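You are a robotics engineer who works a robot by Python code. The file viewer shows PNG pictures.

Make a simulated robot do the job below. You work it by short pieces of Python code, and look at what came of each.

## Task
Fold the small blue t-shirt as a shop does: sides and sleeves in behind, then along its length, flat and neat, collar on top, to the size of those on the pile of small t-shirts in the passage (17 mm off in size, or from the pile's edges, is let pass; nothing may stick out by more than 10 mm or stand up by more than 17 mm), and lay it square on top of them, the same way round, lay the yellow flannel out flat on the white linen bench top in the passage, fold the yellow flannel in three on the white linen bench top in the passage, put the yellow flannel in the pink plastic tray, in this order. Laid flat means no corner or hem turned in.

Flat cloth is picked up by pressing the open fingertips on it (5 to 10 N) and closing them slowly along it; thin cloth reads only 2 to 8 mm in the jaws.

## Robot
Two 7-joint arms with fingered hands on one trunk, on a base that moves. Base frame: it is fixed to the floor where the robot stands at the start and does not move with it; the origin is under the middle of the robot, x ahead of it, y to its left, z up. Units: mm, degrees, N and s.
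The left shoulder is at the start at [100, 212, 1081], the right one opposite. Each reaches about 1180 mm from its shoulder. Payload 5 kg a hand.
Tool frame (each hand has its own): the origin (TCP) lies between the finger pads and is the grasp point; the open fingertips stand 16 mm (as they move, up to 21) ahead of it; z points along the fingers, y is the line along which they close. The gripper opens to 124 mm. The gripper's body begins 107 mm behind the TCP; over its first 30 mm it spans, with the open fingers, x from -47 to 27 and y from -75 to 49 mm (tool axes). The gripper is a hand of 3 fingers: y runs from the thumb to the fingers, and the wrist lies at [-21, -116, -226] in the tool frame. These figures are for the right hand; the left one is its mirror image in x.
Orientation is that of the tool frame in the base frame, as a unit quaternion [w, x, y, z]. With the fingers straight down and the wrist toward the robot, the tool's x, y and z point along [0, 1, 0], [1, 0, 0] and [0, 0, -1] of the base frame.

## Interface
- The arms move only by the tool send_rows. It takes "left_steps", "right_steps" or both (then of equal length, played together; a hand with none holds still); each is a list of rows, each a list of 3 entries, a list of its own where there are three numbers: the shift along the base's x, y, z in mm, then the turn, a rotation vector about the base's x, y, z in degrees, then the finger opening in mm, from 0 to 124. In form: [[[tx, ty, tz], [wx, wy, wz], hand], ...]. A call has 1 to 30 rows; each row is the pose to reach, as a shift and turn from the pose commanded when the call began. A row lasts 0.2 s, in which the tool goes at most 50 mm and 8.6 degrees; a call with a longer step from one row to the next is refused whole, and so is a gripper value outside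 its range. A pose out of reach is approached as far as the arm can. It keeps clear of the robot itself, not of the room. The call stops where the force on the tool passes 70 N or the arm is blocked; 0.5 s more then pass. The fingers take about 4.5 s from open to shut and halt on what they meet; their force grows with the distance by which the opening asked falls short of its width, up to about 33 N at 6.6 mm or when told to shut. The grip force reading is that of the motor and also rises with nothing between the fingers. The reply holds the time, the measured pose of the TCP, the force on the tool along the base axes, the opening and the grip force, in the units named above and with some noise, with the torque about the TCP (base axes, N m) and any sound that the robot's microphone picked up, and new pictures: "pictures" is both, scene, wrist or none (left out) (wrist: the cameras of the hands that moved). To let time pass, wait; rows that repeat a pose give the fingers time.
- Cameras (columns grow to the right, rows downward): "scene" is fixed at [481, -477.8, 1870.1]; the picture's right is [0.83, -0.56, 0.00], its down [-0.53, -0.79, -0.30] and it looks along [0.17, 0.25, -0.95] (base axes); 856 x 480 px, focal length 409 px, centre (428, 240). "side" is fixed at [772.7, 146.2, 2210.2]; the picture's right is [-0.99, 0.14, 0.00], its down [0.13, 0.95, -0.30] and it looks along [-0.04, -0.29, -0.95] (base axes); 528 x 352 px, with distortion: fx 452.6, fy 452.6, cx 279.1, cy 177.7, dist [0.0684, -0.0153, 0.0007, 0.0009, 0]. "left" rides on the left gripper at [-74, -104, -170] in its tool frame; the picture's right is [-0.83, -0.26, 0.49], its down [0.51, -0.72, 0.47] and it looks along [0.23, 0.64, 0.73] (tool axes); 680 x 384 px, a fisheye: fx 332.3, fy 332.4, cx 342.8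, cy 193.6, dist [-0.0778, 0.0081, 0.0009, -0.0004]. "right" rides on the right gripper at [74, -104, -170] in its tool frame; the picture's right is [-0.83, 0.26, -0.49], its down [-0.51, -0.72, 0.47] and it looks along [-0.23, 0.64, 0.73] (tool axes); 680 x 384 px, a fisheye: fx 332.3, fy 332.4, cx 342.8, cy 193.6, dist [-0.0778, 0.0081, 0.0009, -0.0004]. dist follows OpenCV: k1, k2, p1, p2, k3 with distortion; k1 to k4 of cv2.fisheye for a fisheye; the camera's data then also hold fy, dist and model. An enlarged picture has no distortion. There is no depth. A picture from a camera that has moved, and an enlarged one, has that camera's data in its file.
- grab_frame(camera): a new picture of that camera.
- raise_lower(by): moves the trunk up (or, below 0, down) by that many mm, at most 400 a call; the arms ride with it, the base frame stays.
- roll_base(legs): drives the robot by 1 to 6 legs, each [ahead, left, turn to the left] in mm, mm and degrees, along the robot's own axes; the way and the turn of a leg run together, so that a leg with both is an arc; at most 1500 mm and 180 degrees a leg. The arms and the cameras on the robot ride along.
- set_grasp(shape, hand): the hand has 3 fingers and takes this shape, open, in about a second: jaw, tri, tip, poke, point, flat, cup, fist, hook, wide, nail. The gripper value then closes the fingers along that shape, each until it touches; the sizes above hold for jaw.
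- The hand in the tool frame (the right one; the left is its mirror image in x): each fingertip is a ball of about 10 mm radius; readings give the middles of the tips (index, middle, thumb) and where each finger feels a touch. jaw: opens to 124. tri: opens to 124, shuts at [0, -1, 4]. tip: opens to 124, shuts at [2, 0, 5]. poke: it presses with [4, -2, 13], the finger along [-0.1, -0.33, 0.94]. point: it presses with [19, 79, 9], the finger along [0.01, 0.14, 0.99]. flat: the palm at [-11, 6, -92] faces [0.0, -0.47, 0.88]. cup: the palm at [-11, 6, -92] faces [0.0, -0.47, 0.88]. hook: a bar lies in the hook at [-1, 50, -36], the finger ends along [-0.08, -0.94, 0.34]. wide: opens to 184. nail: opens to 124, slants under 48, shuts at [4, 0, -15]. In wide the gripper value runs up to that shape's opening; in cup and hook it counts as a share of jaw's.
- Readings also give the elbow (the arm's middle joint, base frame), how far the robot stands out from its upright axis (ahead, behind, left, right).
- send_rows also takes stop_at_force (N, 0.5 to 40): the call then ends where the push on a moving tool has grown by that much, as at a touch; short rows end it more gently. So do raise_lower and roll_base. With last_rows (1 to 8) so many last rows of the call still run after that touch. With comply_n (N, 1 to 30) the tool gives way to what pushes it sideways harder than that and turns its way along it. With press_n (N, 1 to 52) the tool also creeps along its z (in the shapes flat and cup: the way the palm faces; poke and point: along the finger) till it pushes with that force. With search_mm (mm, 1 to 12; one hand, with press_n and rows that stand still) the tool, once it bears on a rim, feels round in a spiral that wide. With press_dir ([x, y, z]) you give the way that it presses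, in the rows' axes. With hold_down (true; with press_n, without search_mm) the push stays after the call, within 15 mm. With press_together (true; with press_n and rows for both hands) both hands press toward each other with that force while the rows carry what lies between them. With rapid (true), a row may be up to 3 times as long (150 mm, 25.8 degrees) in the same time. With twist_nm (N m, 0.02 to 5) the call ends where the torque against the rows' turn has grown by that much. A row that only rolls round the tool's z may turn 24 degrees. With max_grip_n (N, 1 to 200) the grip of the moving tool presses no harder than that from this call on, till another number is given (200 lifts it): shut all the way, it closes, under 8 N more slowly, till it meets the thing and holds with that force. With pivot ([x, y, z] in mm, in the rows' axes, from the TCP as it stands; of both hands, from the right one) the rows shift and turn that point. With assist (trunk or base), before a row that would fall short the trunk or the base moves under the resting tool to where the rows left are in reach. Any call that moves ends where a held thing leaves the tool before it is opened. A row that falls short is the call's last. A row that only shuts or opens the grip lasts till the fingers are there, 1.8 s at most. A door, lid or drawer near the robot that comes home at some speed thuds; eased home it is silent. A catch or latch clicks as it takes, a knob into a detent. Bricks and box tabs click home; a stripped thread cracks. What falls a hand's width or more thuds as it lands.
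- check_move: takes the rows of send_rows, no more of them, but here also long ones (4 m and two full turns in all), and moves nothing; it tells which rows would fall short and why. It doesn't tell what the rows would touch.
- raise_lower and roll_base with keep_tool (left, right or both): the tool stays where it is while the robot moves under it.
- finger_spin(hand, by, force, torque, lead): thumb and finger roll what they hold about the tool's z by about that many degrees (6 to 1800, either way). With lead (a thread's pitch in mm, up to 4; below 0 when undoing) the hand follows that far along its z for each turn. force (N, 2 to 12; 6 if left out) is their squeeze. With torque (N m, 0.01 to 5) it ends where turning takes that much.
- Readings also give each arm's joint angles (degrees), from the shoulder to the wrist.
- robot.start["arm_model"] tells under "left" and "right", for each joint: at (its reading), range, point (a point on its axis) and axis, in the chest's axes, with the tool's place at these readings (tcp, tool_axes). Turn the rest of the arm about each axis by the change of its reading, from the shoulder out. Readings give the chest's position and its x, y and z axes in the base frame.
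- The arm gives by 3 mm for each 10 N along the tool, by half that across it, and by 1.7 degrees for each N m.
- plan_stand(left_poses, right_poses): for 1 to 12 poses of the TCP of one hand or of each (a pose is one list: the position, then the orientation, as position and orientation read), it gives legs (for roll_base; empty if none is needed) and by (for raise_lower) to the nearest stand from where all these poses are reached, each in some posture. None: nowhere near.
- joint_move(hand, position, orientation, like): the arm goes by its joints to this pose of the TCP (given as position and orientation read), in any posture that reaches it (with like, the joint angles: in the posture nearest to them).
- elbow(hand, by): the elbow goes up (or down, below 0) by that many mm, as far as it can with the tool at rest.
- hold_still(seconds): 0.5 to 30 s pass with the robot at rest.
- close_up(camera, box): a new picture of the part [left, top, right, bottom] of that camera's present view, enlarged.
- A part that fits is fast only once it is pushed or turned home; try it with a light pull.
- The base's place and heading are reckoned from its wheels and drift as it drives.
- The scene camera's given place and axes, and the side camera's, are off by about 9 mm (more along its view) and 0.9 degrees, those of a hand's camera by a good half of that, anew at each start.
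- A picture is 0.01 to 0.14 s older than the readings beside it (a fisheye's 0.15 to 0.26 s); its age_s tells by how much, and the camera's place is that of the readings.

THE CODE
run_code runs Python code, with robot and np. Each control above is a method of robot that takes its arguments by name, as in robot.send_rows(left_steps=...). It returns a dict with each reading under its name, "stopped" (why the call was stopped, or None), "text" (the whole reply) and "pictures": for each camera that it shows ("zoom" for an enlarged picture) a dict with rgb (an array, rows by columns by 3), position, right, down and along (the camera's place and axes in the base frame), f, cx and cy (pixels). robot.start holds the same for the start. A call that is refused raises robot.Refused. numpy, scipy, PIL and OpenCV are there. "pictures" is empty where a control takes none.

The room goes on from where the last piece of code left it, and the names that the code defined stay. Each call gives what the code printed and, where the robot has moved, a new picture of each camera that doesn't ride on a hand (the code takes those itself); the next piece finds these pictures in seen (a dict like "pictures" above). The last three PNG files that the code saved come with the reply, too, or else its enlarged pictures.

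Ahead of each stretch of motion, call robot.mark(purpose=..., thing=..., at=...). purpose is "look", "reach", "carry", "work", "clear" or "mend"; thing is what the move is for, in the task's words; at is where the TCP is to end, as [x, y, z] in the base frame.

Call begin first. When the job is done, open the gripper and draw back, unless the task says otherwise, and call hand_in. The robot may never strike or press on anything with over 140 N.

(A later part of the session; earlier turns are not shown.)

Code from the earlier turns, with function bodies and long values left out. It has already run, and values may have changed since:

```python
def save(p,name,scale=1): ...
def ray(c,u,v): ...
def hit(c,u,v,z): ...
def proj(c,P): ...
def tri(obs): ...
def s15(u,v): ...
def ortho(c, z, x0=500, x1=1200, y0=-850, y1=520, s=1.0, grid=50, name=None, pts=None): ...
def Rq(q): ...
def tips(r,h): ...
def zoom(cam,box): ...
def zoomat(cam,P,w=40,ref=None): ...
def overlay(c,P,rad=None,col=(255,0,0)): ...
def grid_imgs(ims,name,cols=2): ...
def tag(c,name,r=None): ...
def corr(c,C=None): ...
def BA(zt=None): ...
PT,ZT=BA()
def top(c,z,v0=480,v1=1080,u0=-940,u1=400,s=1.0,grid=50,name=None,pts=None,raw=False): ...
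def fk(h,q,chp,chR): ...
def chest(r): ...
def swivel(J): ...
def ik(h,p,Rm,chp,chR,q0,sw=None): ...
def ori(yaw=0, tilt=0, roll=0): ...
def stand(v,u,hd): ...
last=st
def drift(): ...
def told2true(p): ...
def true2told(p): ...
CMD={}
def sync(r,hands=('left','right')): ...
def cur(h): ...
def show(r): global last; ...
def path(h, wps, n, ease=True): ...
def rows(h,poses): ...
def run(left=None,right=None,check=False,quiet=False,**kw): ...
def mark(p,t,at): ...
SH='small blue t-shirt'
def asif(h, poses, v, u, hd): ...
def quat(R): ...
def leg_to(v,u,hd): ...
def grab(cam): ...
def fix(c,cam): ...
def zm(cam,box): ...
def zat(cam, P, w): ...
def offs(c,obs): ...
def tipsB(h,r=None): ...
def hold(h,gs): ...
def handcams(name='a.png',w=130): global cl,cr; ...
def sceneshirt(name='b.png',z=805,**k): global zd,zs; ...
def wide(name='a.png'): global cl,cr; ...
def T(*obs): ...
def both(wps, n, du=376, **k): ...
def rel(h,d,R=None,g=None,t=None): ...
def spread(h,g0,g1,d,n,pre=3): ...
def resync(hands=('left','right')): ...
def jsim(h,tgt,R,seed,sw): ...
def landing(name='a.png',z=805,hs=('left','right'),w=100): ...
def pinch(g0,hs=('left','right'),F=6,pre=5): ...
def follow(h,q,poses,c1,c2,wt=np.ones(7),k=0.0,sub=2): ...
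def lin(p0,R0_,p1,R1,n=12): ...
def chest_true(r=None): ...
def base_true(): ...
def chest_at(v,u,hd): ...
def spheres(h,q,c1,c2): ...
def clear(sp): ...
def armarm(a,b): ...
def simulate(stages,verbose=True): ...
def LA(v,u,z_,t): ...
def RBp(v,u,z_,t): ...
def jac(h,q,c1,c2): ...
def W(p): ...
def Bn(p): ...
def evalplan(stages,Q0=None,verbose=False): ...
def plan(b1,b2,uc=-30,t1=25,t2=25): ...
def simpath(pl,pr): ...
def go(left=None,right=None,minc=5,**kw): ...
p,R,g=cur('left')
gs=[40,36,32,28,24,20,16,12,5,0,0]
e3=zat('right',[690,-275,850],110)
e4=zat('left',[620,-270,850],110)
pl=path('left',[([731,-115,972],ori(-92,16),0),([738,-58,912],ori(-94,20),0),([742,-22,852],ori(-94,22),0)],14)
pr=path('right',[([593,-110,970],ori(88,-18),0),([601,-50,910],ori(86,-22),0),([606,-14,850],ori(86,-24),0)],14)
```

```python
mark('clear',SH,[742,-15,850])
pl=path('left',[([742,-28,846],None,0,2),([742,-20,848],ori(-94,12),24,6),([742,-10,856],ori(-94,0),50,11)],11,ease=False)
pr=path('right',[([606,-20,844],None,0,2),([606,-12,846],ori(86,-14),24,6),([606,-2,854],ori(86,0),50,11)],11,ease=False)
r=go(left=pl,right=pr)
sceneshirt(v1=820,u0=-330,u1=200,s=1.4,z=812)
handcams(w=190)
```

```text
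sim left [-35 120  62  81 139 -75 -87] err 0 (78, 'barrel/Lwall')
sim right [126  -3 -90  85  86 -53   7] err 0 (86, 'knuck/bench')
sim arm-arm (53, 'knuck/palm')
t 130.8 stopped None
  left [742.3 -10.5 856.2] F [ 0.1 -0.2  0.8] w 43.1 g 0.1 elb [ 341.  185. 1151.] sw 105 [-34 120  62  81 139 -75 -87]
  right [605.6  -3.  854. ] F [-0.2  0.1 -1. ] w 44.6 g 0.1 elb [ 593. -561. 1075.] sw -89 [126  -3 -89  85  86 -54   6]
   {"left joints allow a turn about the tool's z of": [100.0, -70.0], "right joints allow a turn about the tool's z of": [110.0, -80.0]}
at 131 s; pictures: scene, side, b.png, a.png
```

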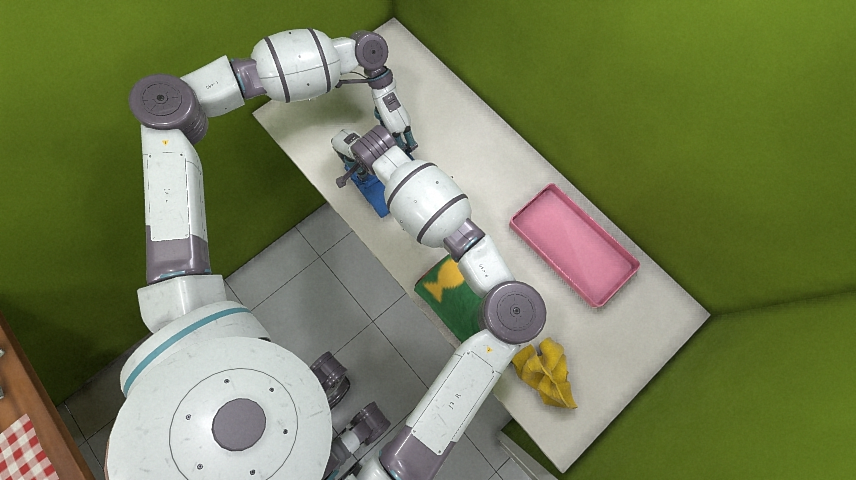

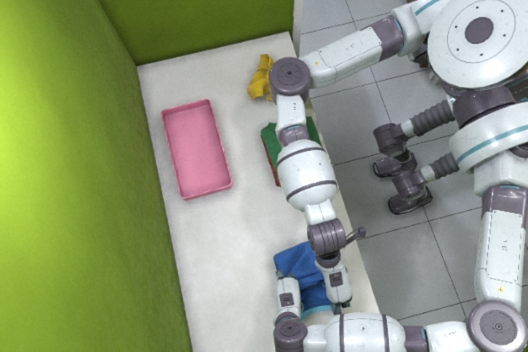

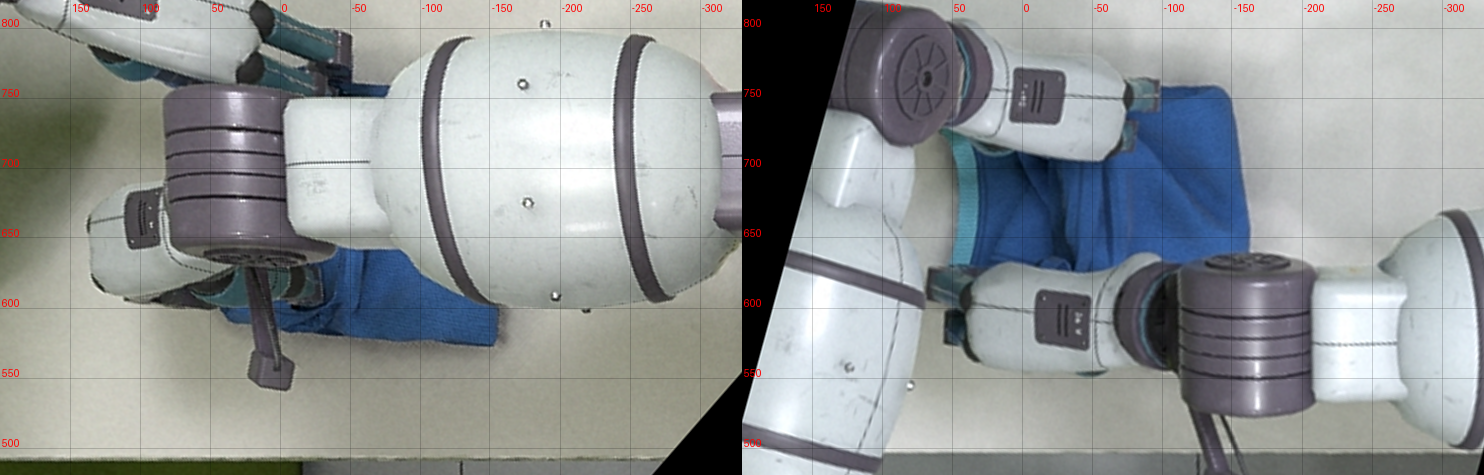

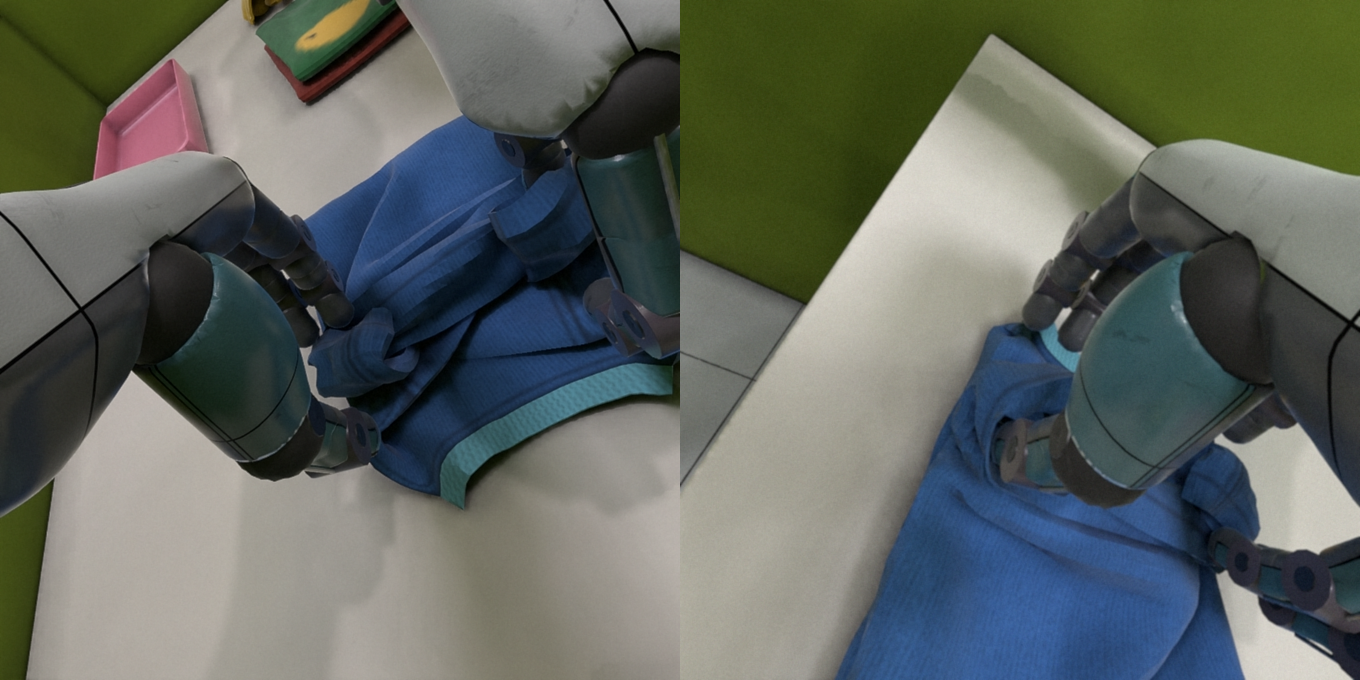

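```python
mark('work',SH,[742,85,848])
pl=path('left',[([742,-2,850],ori(-94,-12),50),([742,40,849],None,50),([742,88,847],None,50)],13)
pr=path('right',[([606,6,845],ori(86,12),50),([606,46,844],None,50),([606,92,842],None,50)],13)
r=go(left=pl,right=pr)
sceneshirt(v1=820,u0=-330,u1=200,s=1.4,z=812)
e1=zat('left',[690,0,825],130);e2=zat('right',[650,-10,825],130);grid_imgs([e1['rgb'],e2['rgb']],'a.png')
```

```text
sim left [-31 119  57  77 129 -79 -90] err 0 (84, 'barrel/Lwall')
sim right [121 -10 -88  78  80 -42   6] err 0 (92, 'thumb/bench')
sim arm-arm (54, 'knuck/palm')
t 134.5 stopped None
  left [741.2  88.1 847. ] F [0.  0.  0.5] w 48.5 g 0.0 elb [ 331.  189. 1162.] sw 107 [-31 120  57  77 129 -78 -90]
  right [605.8  92.6 841.9] F [ 0.1 -0.2 -0.2] w 47.7 g 0.1 elb [ 578. -509. 1035.] sw -85 [121 -10 -89  77  80 -43   5]
   {"left joints allow a turn about the tool's z of": [100.0, -70.0], "right joints allow a turn about the tool's z of": [90.0, -60.0]}
at 135 s; pictures: scene, side, b.png, a.png
```

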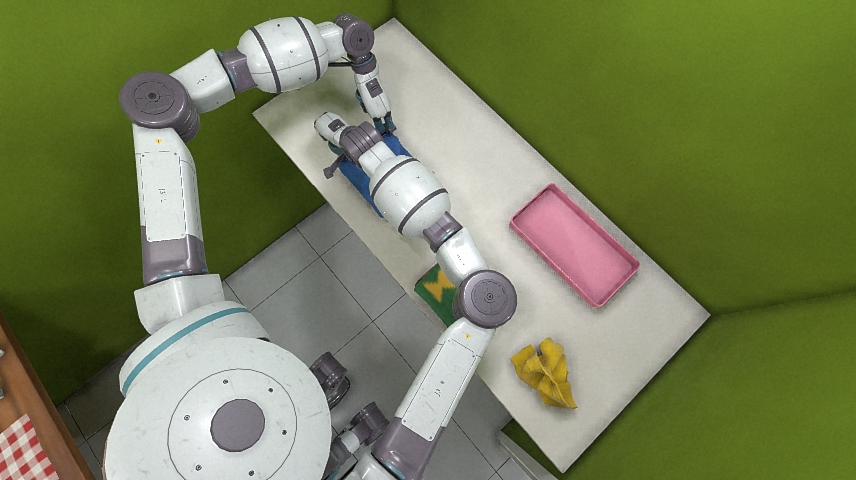

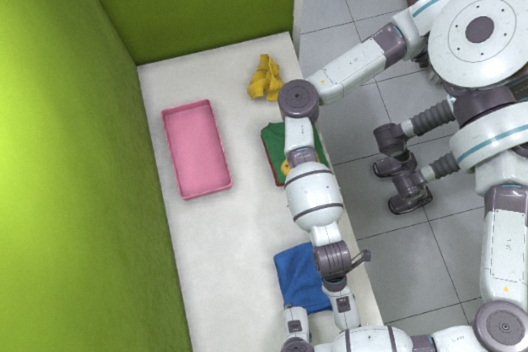

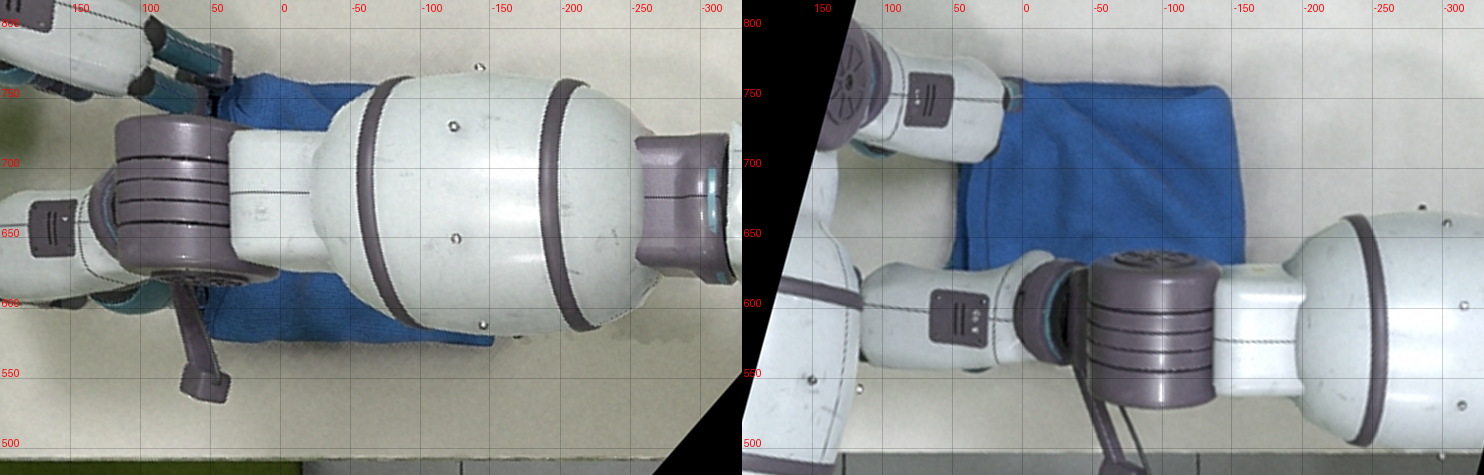

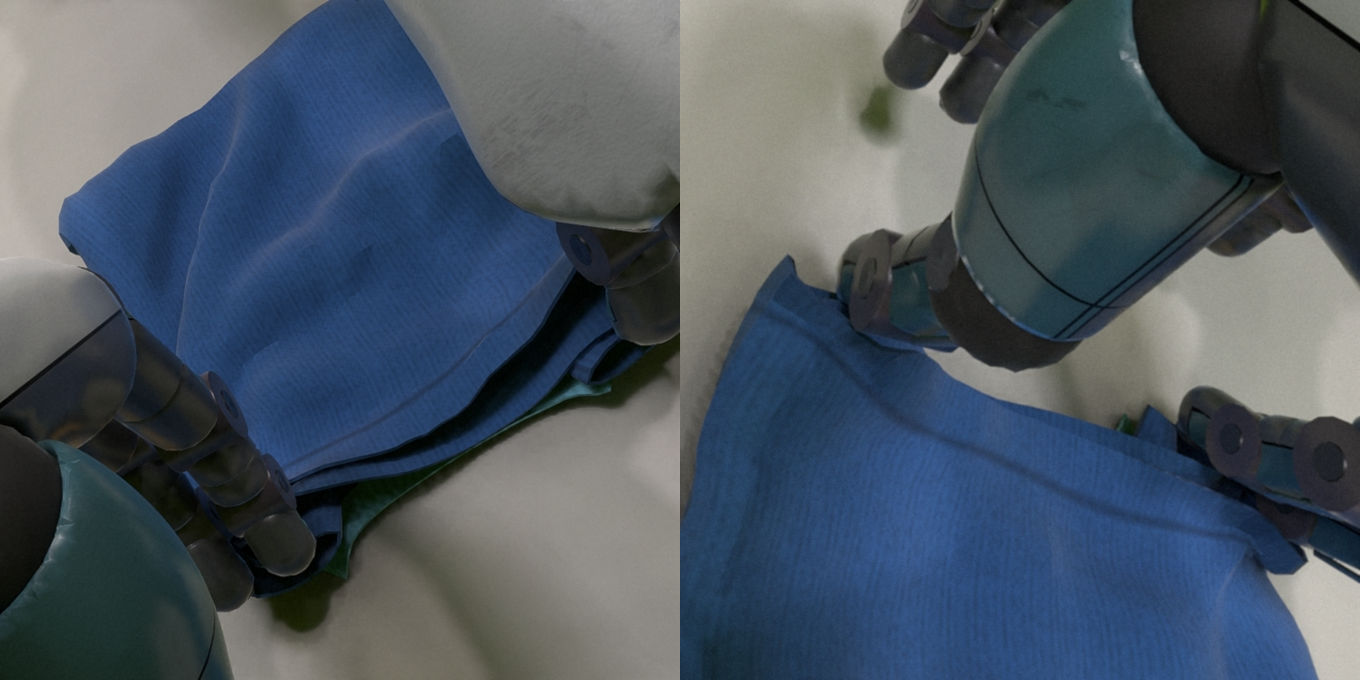

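```python
b0=list(base_true()[0][:2])+[base_true()[1]]
def plan2(b1,b2,t=25):
    return [dict(name='go',left=LA(735,-143,870,-8),right=RBp(600,-143,870,8)),
    dict(name='base1',base=b1),
    dict(name='pick',left=LA(735,-143,820,-8),right=RBp(600,-143,820,8),n=2),
    dict(name='hang',left=LA(700,-230,1080,10),right=RBp(565,-230,1080,-10)),
    dict(name='base2',base=b2),
    dict(name='hang2',left=LA(667,-600,1080,t),right=RBp(532,-600,1080,-t),n=8),
    dict(name='mid',left=LA(667,-480,980,t),right=RBp(532,-480,980,-t),n=4),
    dict(name='place',left=LA(667,-370,870,t),right=RBp(532,-370,870,-t),n=4),
    dict(name='comb',left=LA(667,-290,880,-12),right=RBp(532,-290,880,12),n=4)]
for b2 in ([40,-200,-25],[40,-260,-25],[40,-300,-25],[40,-260,-15],[40,-220,-15],[40,-300,-32],[40,-250,-32]):
    print(b2,evalplan(plan2(b0,b2))[:2], evalplan(plan2(b2,b2))[:2])
a=zoom('scene',[0,280,200,480]);save(a,'a.png')
```

```text
[40, -200, -25] ((0, 'base2 left elbow/Lwall'), 0) ((-19, 'hang left elbow/Lwall'), 0)
[40, -260, -25] ((37, 'base2 left elbow/Lwall'), 0) ((16, 'pick left elbow/Lwall'), 0)
[40, -300, -25] ((30, 'place right elbow/Rwall'), 0) ((30, 'place right elbow/Rwall'), 0)
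[40, -260, -15] ((13, 'base2 left elbow/Lwall'), 0) ((3, 'hang left elbow/Lwall'), 0)
[40, -220, -15] ((-5, 'base2 left elbow/Lwall'), 0) ((-14, 'hang left elbow/Lwall'), 0)
[40, -300, -32] ((48, 'hang2 right barrel/Rwall'), 0) ((48, 'hang2 right barrel/Rwall'), 0)
[40, -250, -32] ((53, 'base2 left elbow/Lwall'), 0) ((35, 'pick left elbow/Lwall'), 0)
at 137 s; pictures: a.png
```

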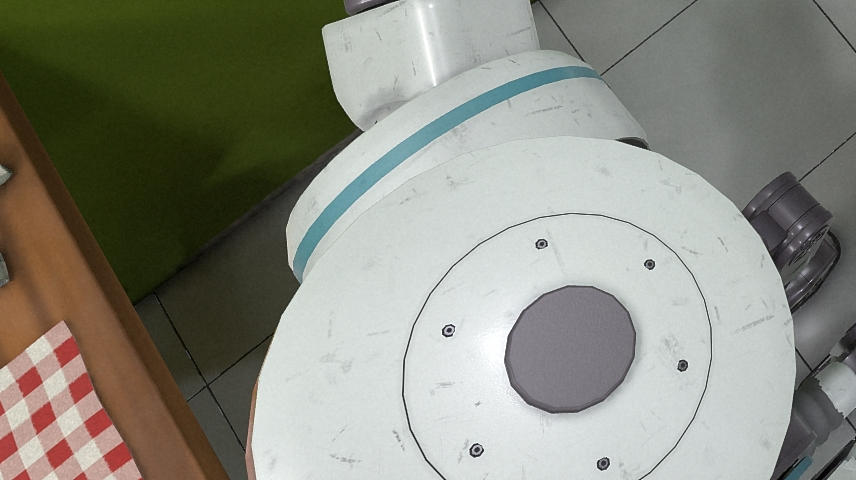

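```python
b2=[65,-290,-32]
print(evalplan(plan2(b2,b2),verbose=False)[:2])
pl=path('left',[([742,70,885],ori(-93,-10),45),([738,-100,895],ori(-90,-8),34),([735,-150,885],ori(-90,-8),30)],12)
pr=path('right',[([606,72,882],ori(87,10),45),([602,-100,893],ori(90,8),34),([600,-150,883],ori(90,8),30)],12)
mark('reach',SH,[735,-143,820])
r=go(left=pl,right=pr)
print(evalplan([dict(name='base',base=b2,n=12)],verbose=True)[:2])
sceneshirt(v1=820,u0=-330,u1=200,s=1.4,z=815)
e1=zat('left',[670,-50,820],150);e2=zat('right',[670,-50,820],130);grid_imgs([e1['rgb'],e2['rgb']],'a.png')
```

```text
((41, 'place right elbow/Rwall'), 0)
sim left [-28 128  59  95 131 -64 -64] err 0 (85, 'barrel/Lwall')
sim right [123  18 -85 106  87 -49   1] err 0 (104, 'elbow/Rwall')
sim arm-arm (52, 'knuck/palm')
t 139.8 stopped None
  left [ 735.2 -149.9  884.7] F [ 0.1 -0.2  0.7] w 31.2 g 0.0 elb [ 377.  149. 1199.] sw 108 [-28 128  59  95 131 -64 -64]
  right [ 599.8 -149.2  882.7] F [-0.  -0.2 -0.6] w 27.7 g 0.0 elb [ 592. -736. 1060.] sw -86 [124  18 -86 106  88 -49   1]
   {"left joints allow a turn about the tool's z of": [100.0, -70.0], "right joints allow a turn about the tool's z of": [140.0, -90.0]}
base arm-arm (53, 'knuck/palm')
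     l [ -8  65  66 124 102 -91 -35] err 0 (58, 'elbow/Lwall') elb [474 225 946]
     r [121 -13 -85  99 101 -55 -22] err 0 (106, 'elbow/Rwall') elb [ 452 -701 1035]
((58, 'base left elbow/Lwall'), 0)
at 140 s; pictures: scene, side, b.png, a.png
```

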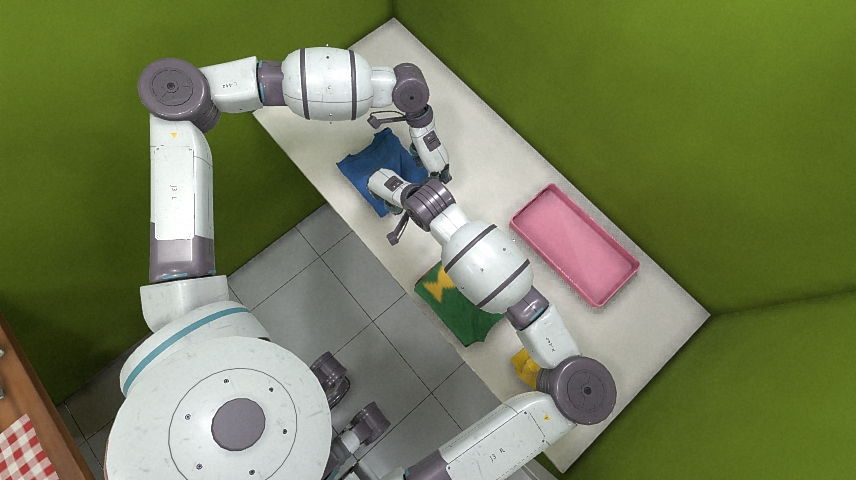

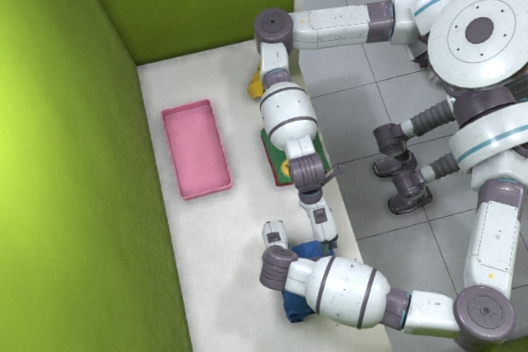

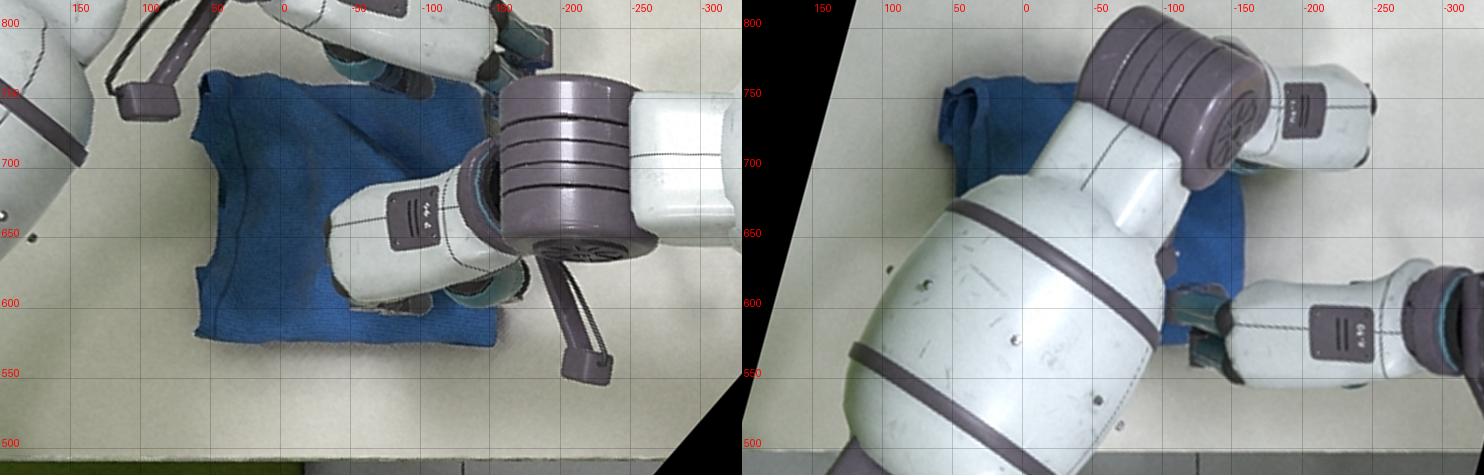

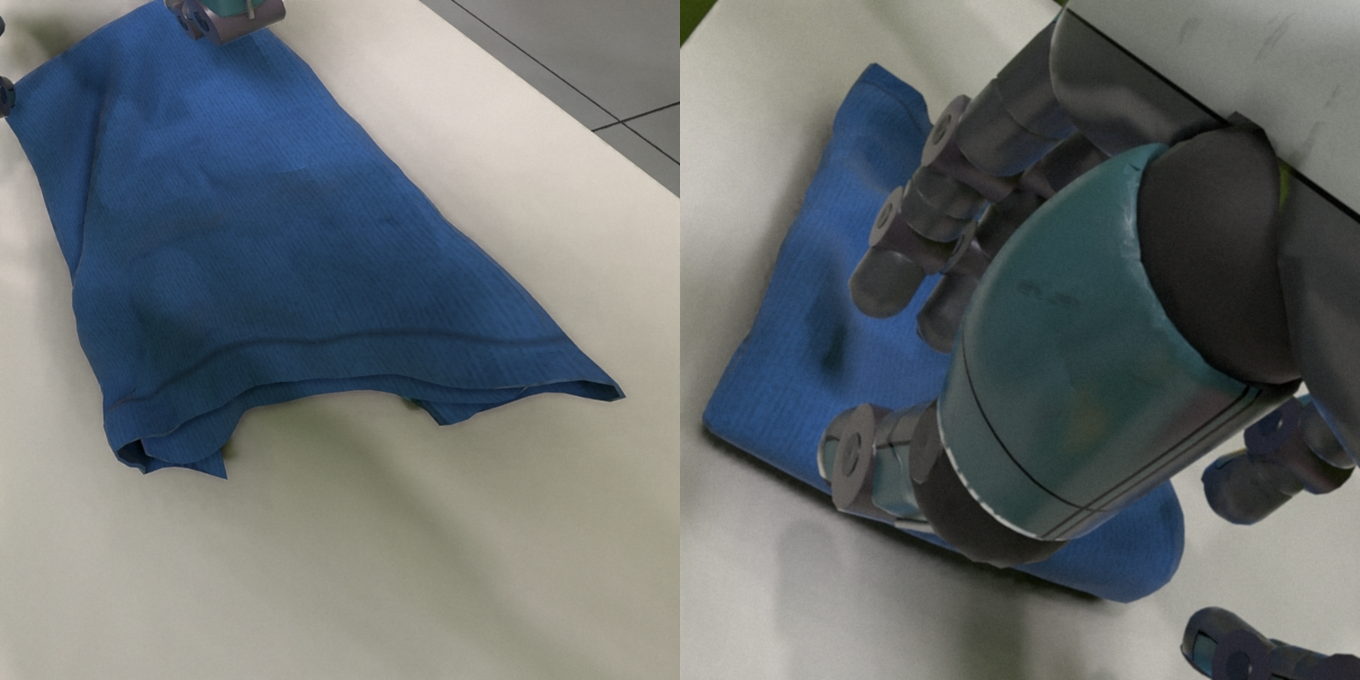

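```python
def refs(): return {'left':zm('left',[330,60,680,384]),'right':zm('right',[0,60,350,384])}
REF0=refs(); POS0={h:told2true(last[h+'_position']) for h in('left','right')}
lg=leg_to(*b2);print(lg)
mark('reach',SH,[735,-143,820])
r=robot.roll_base(legs=[lg],keep_tool='both');show(r);sync(r);print(base_true(),r['stands out'])
REF1=refs()
grid_imgs([REF0['left']['rgb'],REF1['left']['rgb']],'a.png');grid_imgs([REF0['right']['rgb'],REF1['right']['rgb']],'b.png')
```

```text
[7.9, 163.5, -42.0]
t 146.3 stopped None
  left [ 737.  -156.3  884.8] F [-0.1  0.1  0.3] w 31.2 g 0.1 elb [480. 224. 951.] sw 67 [-10  65  66 124 103 -90 -35]
  right [ 601.7 -155.6  883. ] F [-0.5 -0.5 -0.4] w 27.9 g 0.0 elb [ 451. -704. 1035.] sw -81 [120 -12 -84 100 100 -56 -22]
(array([  67.90073392, -290.70249454,    0.        ]), np.float64(-32.6)) [640.0, 300.0, 750.0, 290.0]
at 146 s; pictures: scene, side, a.png, b.png
```

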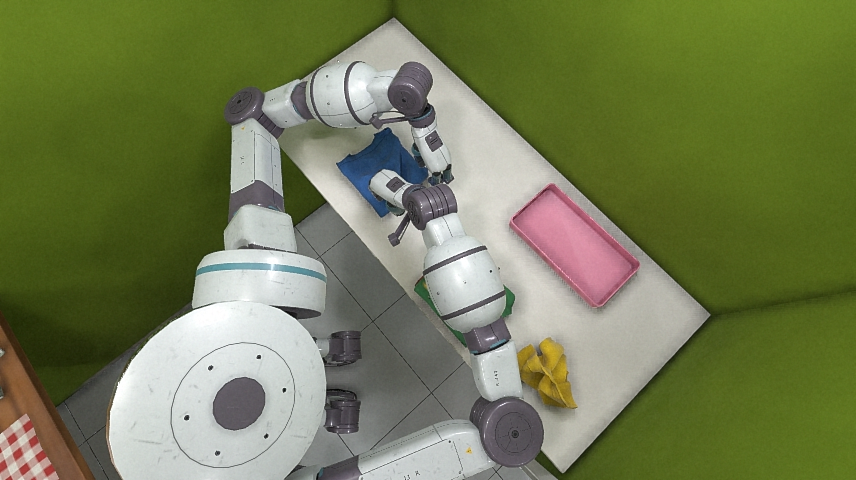

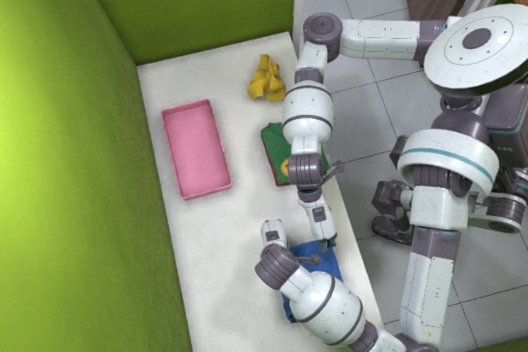

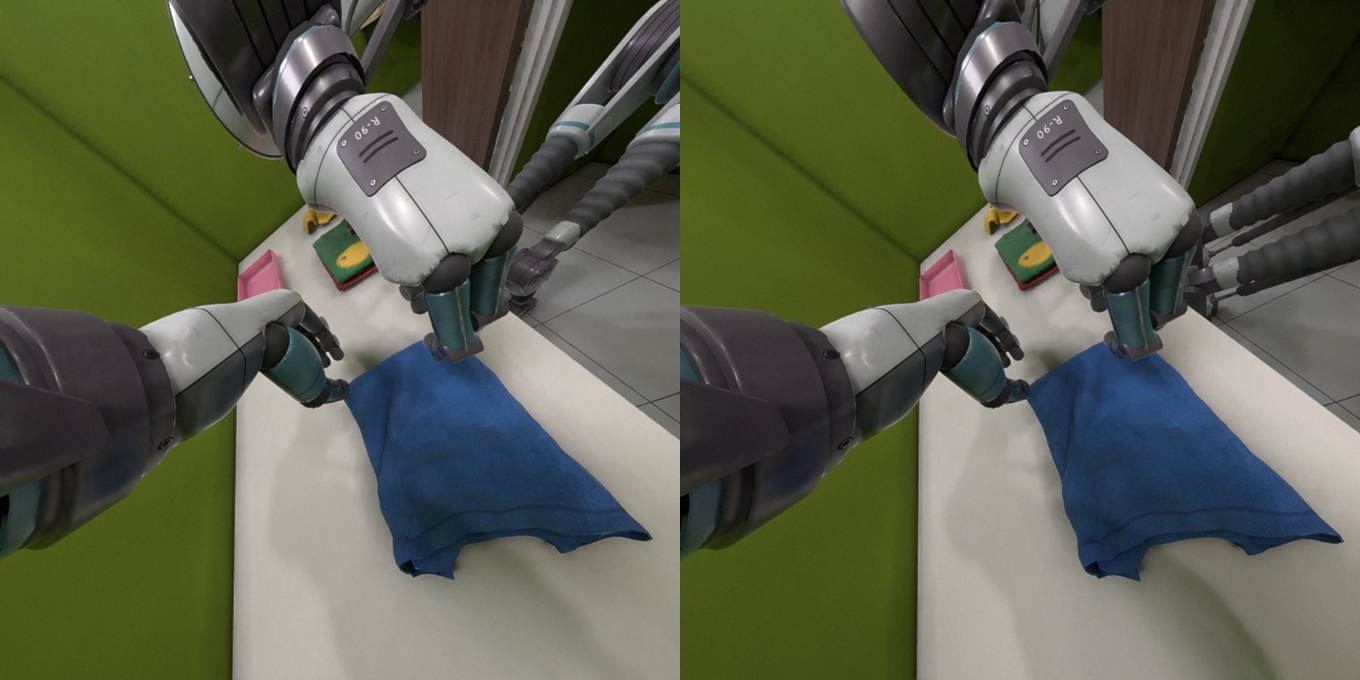

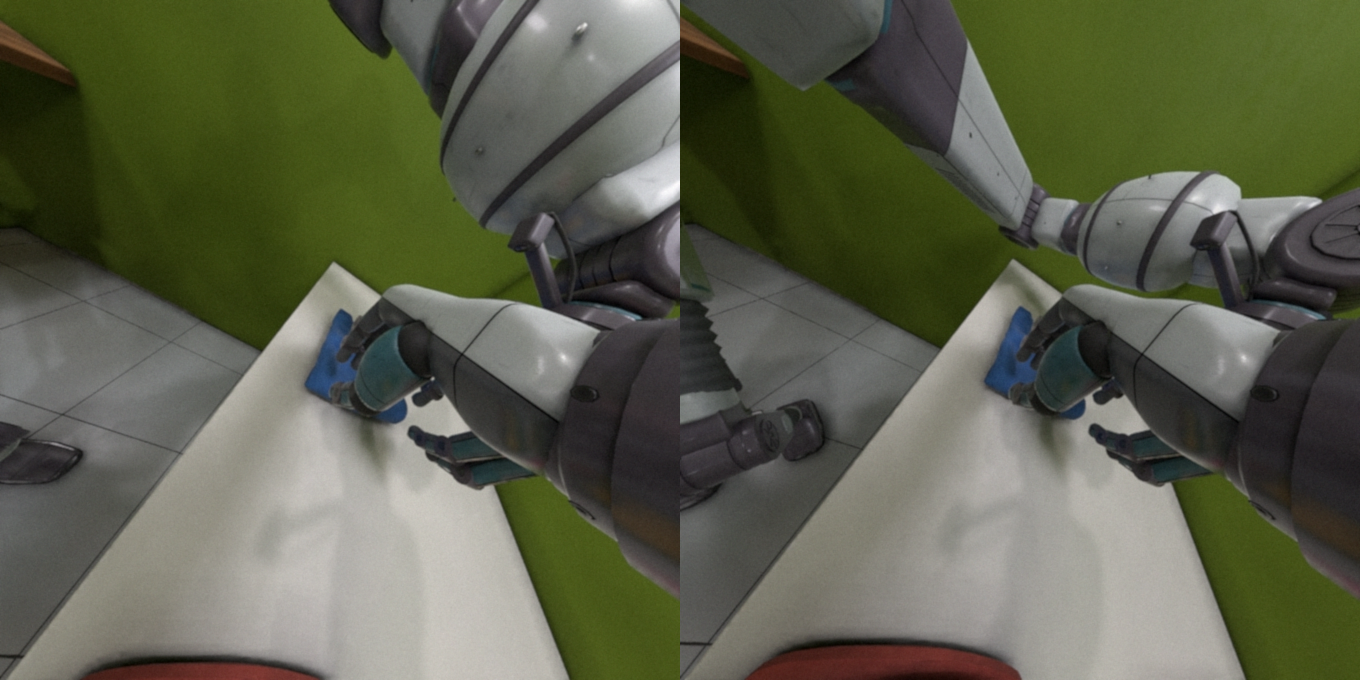

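```python
for h,prs in(('left',[((652,540),(663,542),825),((454,579),(459,581),815),((343,291),(345,290),808)]),('right',[((333,262),(333,259),801),((305,385),(305,382),812),((344,309),(343,307),825),((400,422),(400,418),812)])):
    for a,b,z_ in prs: print(h,Bn(hit(corr(REF0[h]),*a,z_)).round(0),Bn(hit(corr(REF0[h]),*a,z_)-hit(corr(REF1[h]),*b,z_)).round(1))
f1=zat('left',[620,-420,830],45);save(overlay(corr(f1),np.array([PT[k] for k in('peye','pcF','ptail','ptail2')])),'a.png')
print(proj(corr(f1),np.array([PT[k] for k in('peye','pcF','ptail','ptail2')])).round(0))
b0=list(base_true()[0][:2])+[base_true()[1]]
evalplan(plan2(b0,b0),verbose=True)[:2]
landing('b.png',z=815)
```

```text
left [573.  54. 825.] [1.1 4.1 0. ]
left [719.  63. 815.] [0.4 4.9 0. ]
left [ 684. -351.  808.] [4.1 5.6 0. ]
right [491. 363. 801.] [-1.1 -7.2  0. ]
right [ 571. -151.  812.] [-0.5  1.8  0. ]
right [587.  78. 825.] [0.4 3.9 0. ]
right [ 769. -133.  812.] [-4.  -0.1  0. ]
[[231. 437.]
 [-78. 117.]
 [695. -43.]
 [916. 117.]]
go arm-arm (53, 'knuck/palm')
     l [-11  63  66 124 101 -90 -37] err 0 (67, 'elbow/Lwall') elb [465 228 941]
     r [119 -14 -85  99  99 -55 -22] err 0 (114, 'barrel/pile') elb [ 453 -695 1025]
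base1 arm-arm (53, 'knuck/palm')
     l [-11  63  66 124 101 -90 -37] err 0 (67, 'elbow/Lwall') elb [465 228 941]
     r [119 -14 -85  99  99 -55 -22] err 0 (114, 'barrel/pile') elb [ 453 -695 1025]
pick arm-arm (53, 'knuck/palm')
     l [-12  61  61 124  98 -86 -40] err 0 (64, 'elbow/Lwall') elb [448 231 930]
     r [116 -13 -89  99  97 -52 -24] err 0 (74, 'barrel/pile') elb [ 448 -696  998]
hang arm-arm (53, 'knuck/palm')
     l [  1  73  77 124 121 -87 -20] err 0 (64, 'elbow/bench') elb [539 202 990]
     r [141 -11 -71  98 114 -78 -16] err 0 (119, 'barrel/pile') elb [ 434 -704 1206]
base2 arm-arm (53, 'knuck/palm')
     l [  1  73  77 124 121 -87 -20] err 0 (93, 'elbow/Lwall') elb [539 202 990]
     r [141 -11 -71  98 114 -78 -16] err 0 (137, 'elbow/Rwall') elb [ 434 -704 1206]
hang2 arm-arm (53, 'knuck/palm')
     l [-10 111  62 126 104 -30   7] err 0 (99, 'elbow/Lwall') elb [ 680   42 1206]
     r [138  21 -71 107 116 -99 -37] err 0 (46, 'barrel/Rwall') elb [ 265 -911 1184]
mid arm-arm (53, 'knuck/palm')
     l [-12  90  58 135 104 -35  -9] err 0 (141, 'elbow/Lwall') elb [ 613  154 1083]
     r [134  11 -77 114 108 -89 -25] err 0 (54, 'elbow/Rwall') elb [ 334 -865 1151]
place arm-arm (53, 'knuck/palm')
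     l [-17  69  53 136 109 -41 -34] err 0 (70, 'elbow/Lwall') elb [493 225 975]
     r [129   0 -86 114  97 -81 -16] err 0 (42, 'elbow/Rwall') elb [ 401 -795 1103]
comb arm-arm (53, 'knuck/palm')
     l [-22  81  68 136  99 -76 -12] err 0 (73, 'elbow/Lwall') elb [ 563  194 1045]
     r [111   6 -77 116 100 -61 -25] err 0 (44, 'elbow/Rwall') elb [ 355 -828  958]
at 146 s; pictures: a.png, b.png
```

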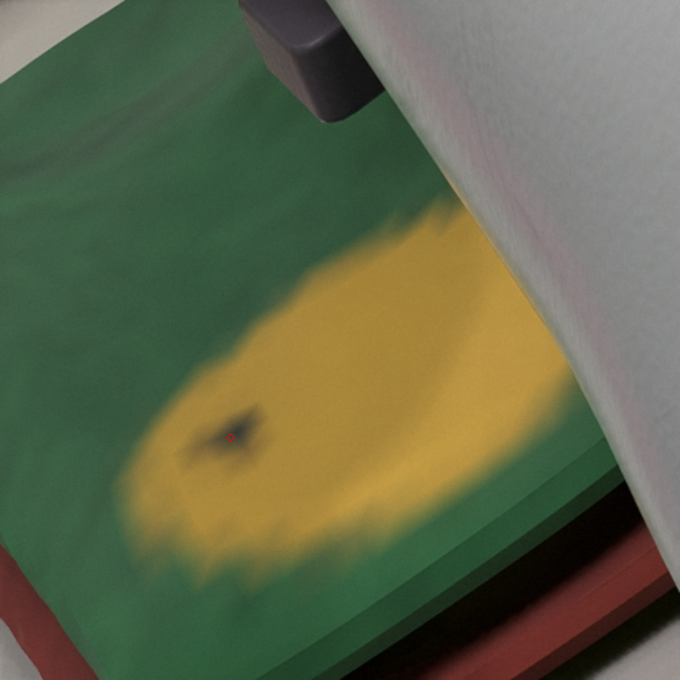

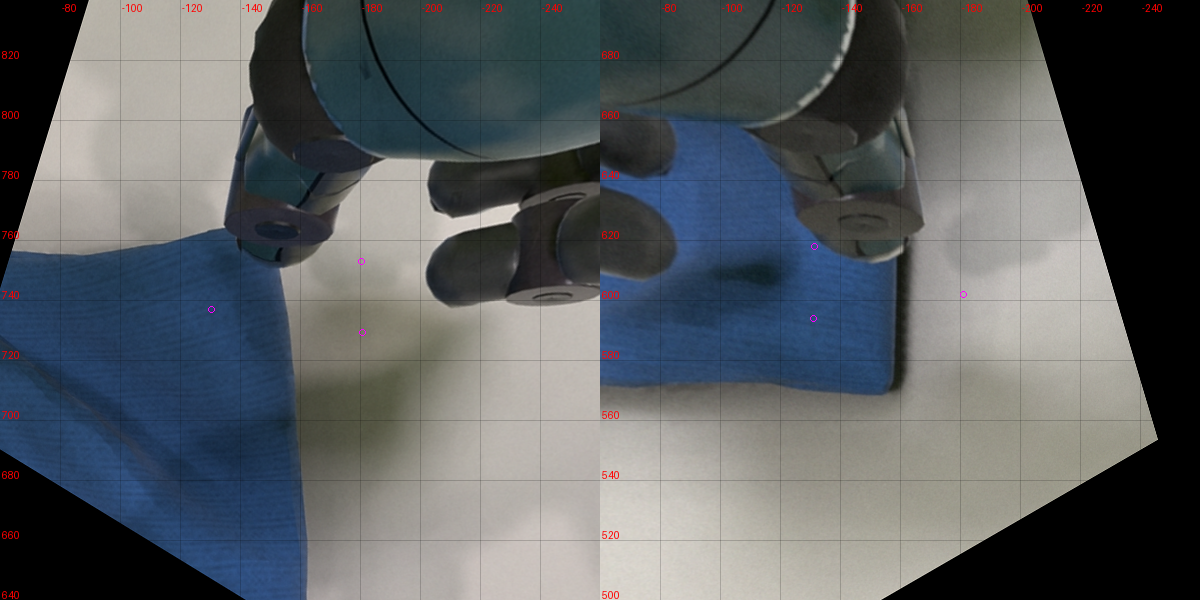

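```python
r=go(left=path('left',[([735,-146,826],ori(-90,-7),30)],5),right=path('right',[([598,-149,824],ori(90,9),30)],5))
r=run(left=hold('left',[30]*5),right=hold('right',[30]*5),press_n=8)
handcams('b.png')
mark('work',SH,[735,-146,820])
r=pinch(30,F=8,pre=0)
handcams()
```

```text
sim left [-12  61  62 124  99 -86 -39] err 0 (64, 'elbow/Lwall')
sim right [116 -12 -89 100  97 -52 -24] err 0 (73, 'barrel/pile')
sim arm-arm (53, 'knuck/palm')
t 147.7 stopped None
  left [ 735.  -145.9  826.7] F [-0.  -0.2  1.5] w 31.2 g 0.1 elb [451. 231. 931.] sw 69 [-12  61  62 124  99 -86 -40]
  right [ 597.3 -148.6  823.8] F [-0.3 -0.3  0.1] w 27.9 g 0.1 elb [ 445. -706. 1006.] sw -82 [117 -12 -90 100  99 -50 -24]
   {"left joints allow a turn about the tool's z of": [100.0, -70.0], "right joints allow a turn about the tool's z of": [100.0, -50.0]}
t 149.1 stopped None
  left [ 734.5 -145.1  821.6] F [0.3 0.2 2.5] w 31.9 g 0.1 elb [448. 231. 930.] sw 69 [-12  61  61 124  98 -85 -40]
  right [ 597.7 -147.6  819.2] F [-0.5 -3.   8.1] w 31.2 g 0.0 elb [ 446. -704. 1004.] sw -82 [117 -12 -90  99  98 -50 -24]
   {'left_mean force': [0.09, -0.06, 2.16], 'right_mean force': [-0.18, -1.8, 4.68], 'right_touch': [None, None, [5.6, -30.1, 15.7]], "left joints allow a turn about the tool's z of": [100.0, -70.0], "right joints allow a turn about the tool's z of": [100.0, -50.0]}
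t 152.6 stopped None
  left [ 733.3 -144.3  819.2] F [-3.1 -0.2  8.7] w 4.4 g 33.2 elb [446. 232. 928.] sw 69 [-12  60  61 124  98 -85 -40]
  right [ 597.5 -146.   817. ] F [0.4 1.7 8.7] w 7.8 g 33.3 elb [ 444. -704.  999.] sw -81 [116 -12 -90  99  98 -50 -25]
   {'left_mean force': [-0.51, 0.39, 6.95], 'right_mean force': [-0.26, -0.06, 6.72], "left joints allow a turn about the tool's z of": [100.0, -70.0], "right joints allow a turn about the tool's z of": [100.0, -50.0]}
at 153 s; pictures: scene, side, b.png, a.png
```

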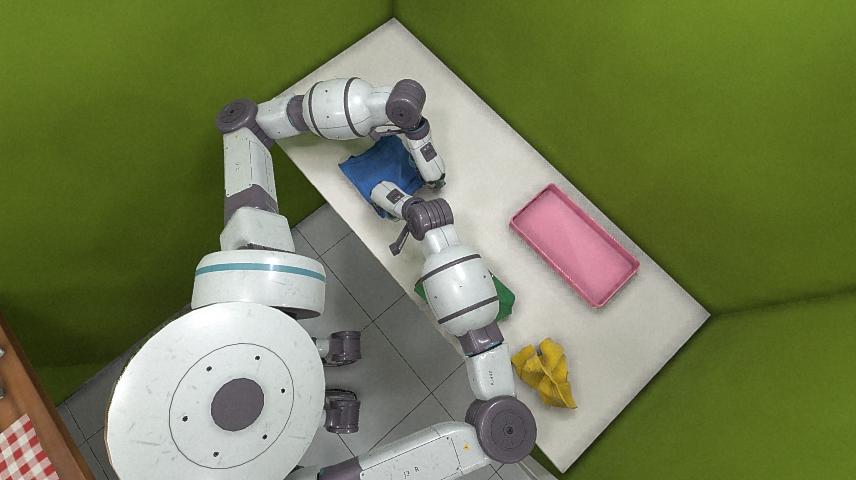

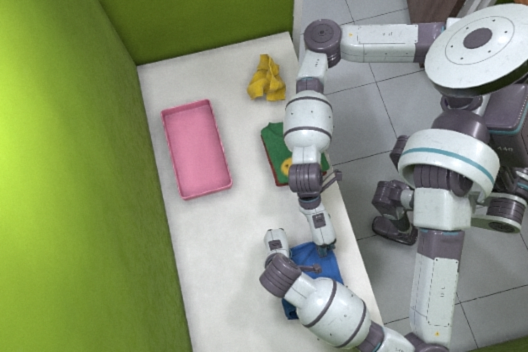

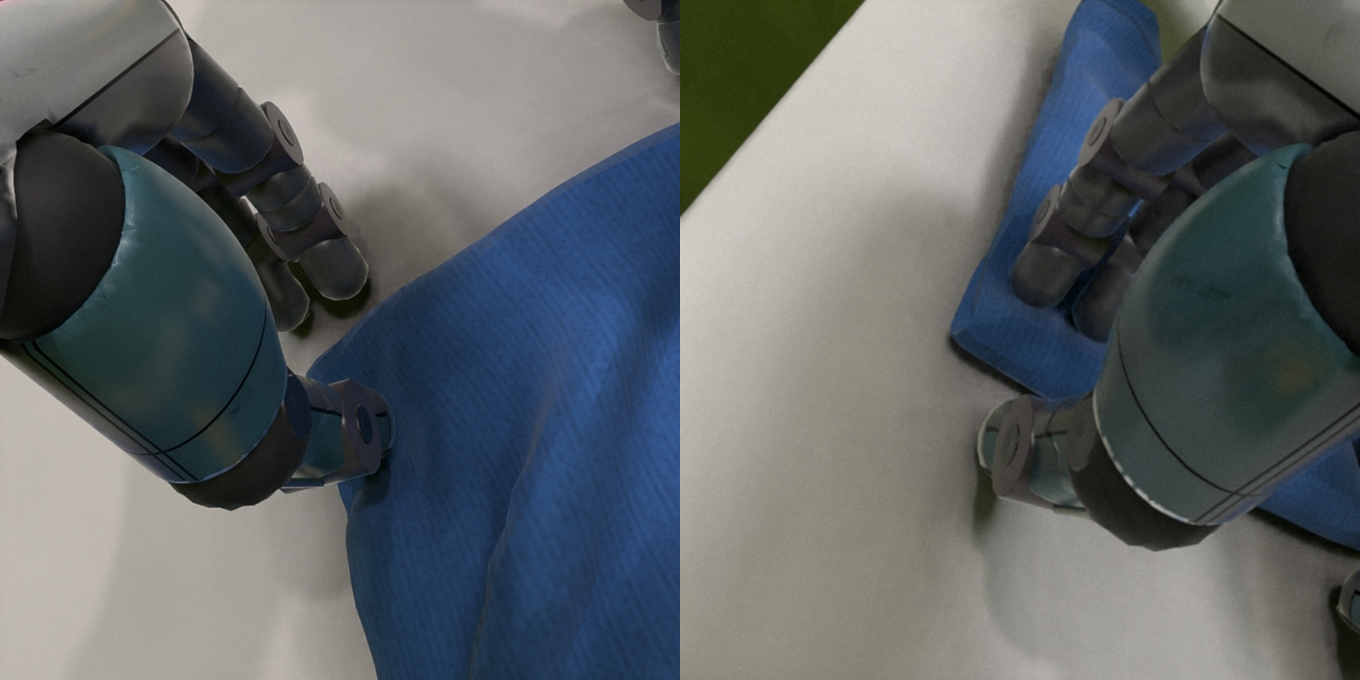

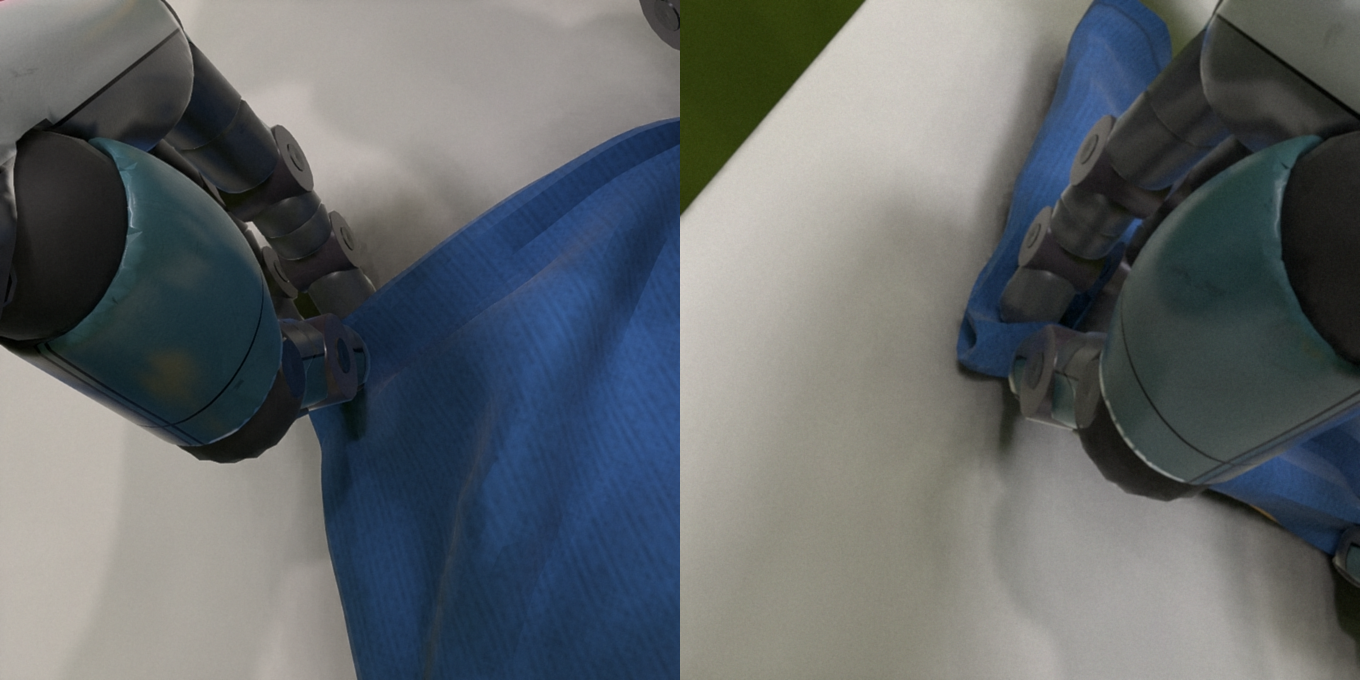

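```python
mark('carry',SH,[667,-370,865])
pl=path('left',[([734,-143,870],ori(-90,-4),0),([732,-135,980],ori(-90,4),0),([722,-150,1085],ori(-90,10),0)],16)
pr=path('right',[([597,-145,868],ori(90,4),0),([595,-137,978],ori(90,-4),0),([585,-152,1083],ori(90,-10),0)],16)
r=go(left=pl,right=pr)
handcams(w=190)
zs=zat('scene',[650,-150,950],90);zd=zat('side',[650,-150,950],70);grid_imgs([zs['rgb'],zd['rgb']],'b.png')
```

```text
sim left [ -1  69  82 117 123 -96 -28] err 0 (62, 'elbow/bench')
sim right [143 -21 -71  89 113 -77 -16] err 0 (76, 'thumb/bench')
sim arm-arm (55, 'knuck/palm')
t 156.8 stopped None
  left [ 723.5 -149.9 1086.3] F [-2.1 -0.7  0.1] w 0.0 g 33.0 elb [518. 210. 969.] sw 49 [  0  69  82 117 123 -96 -27]
  right [ 585.2 -152.4 1083.4] F [ 2.   0.7 -1.5] w 6.7 g 33.3 elb [ 418. -626. 1309.] sw -111 [156 -18 -81  89 129 -66 -24]
   {"left joints allow a turn about the tool's z of": [60.0, -70.0], "right joints allow a turn about the tool's z of": [70.0, -30.0]}
at 157 s; pictures: scene, side, a.png, b.png
```

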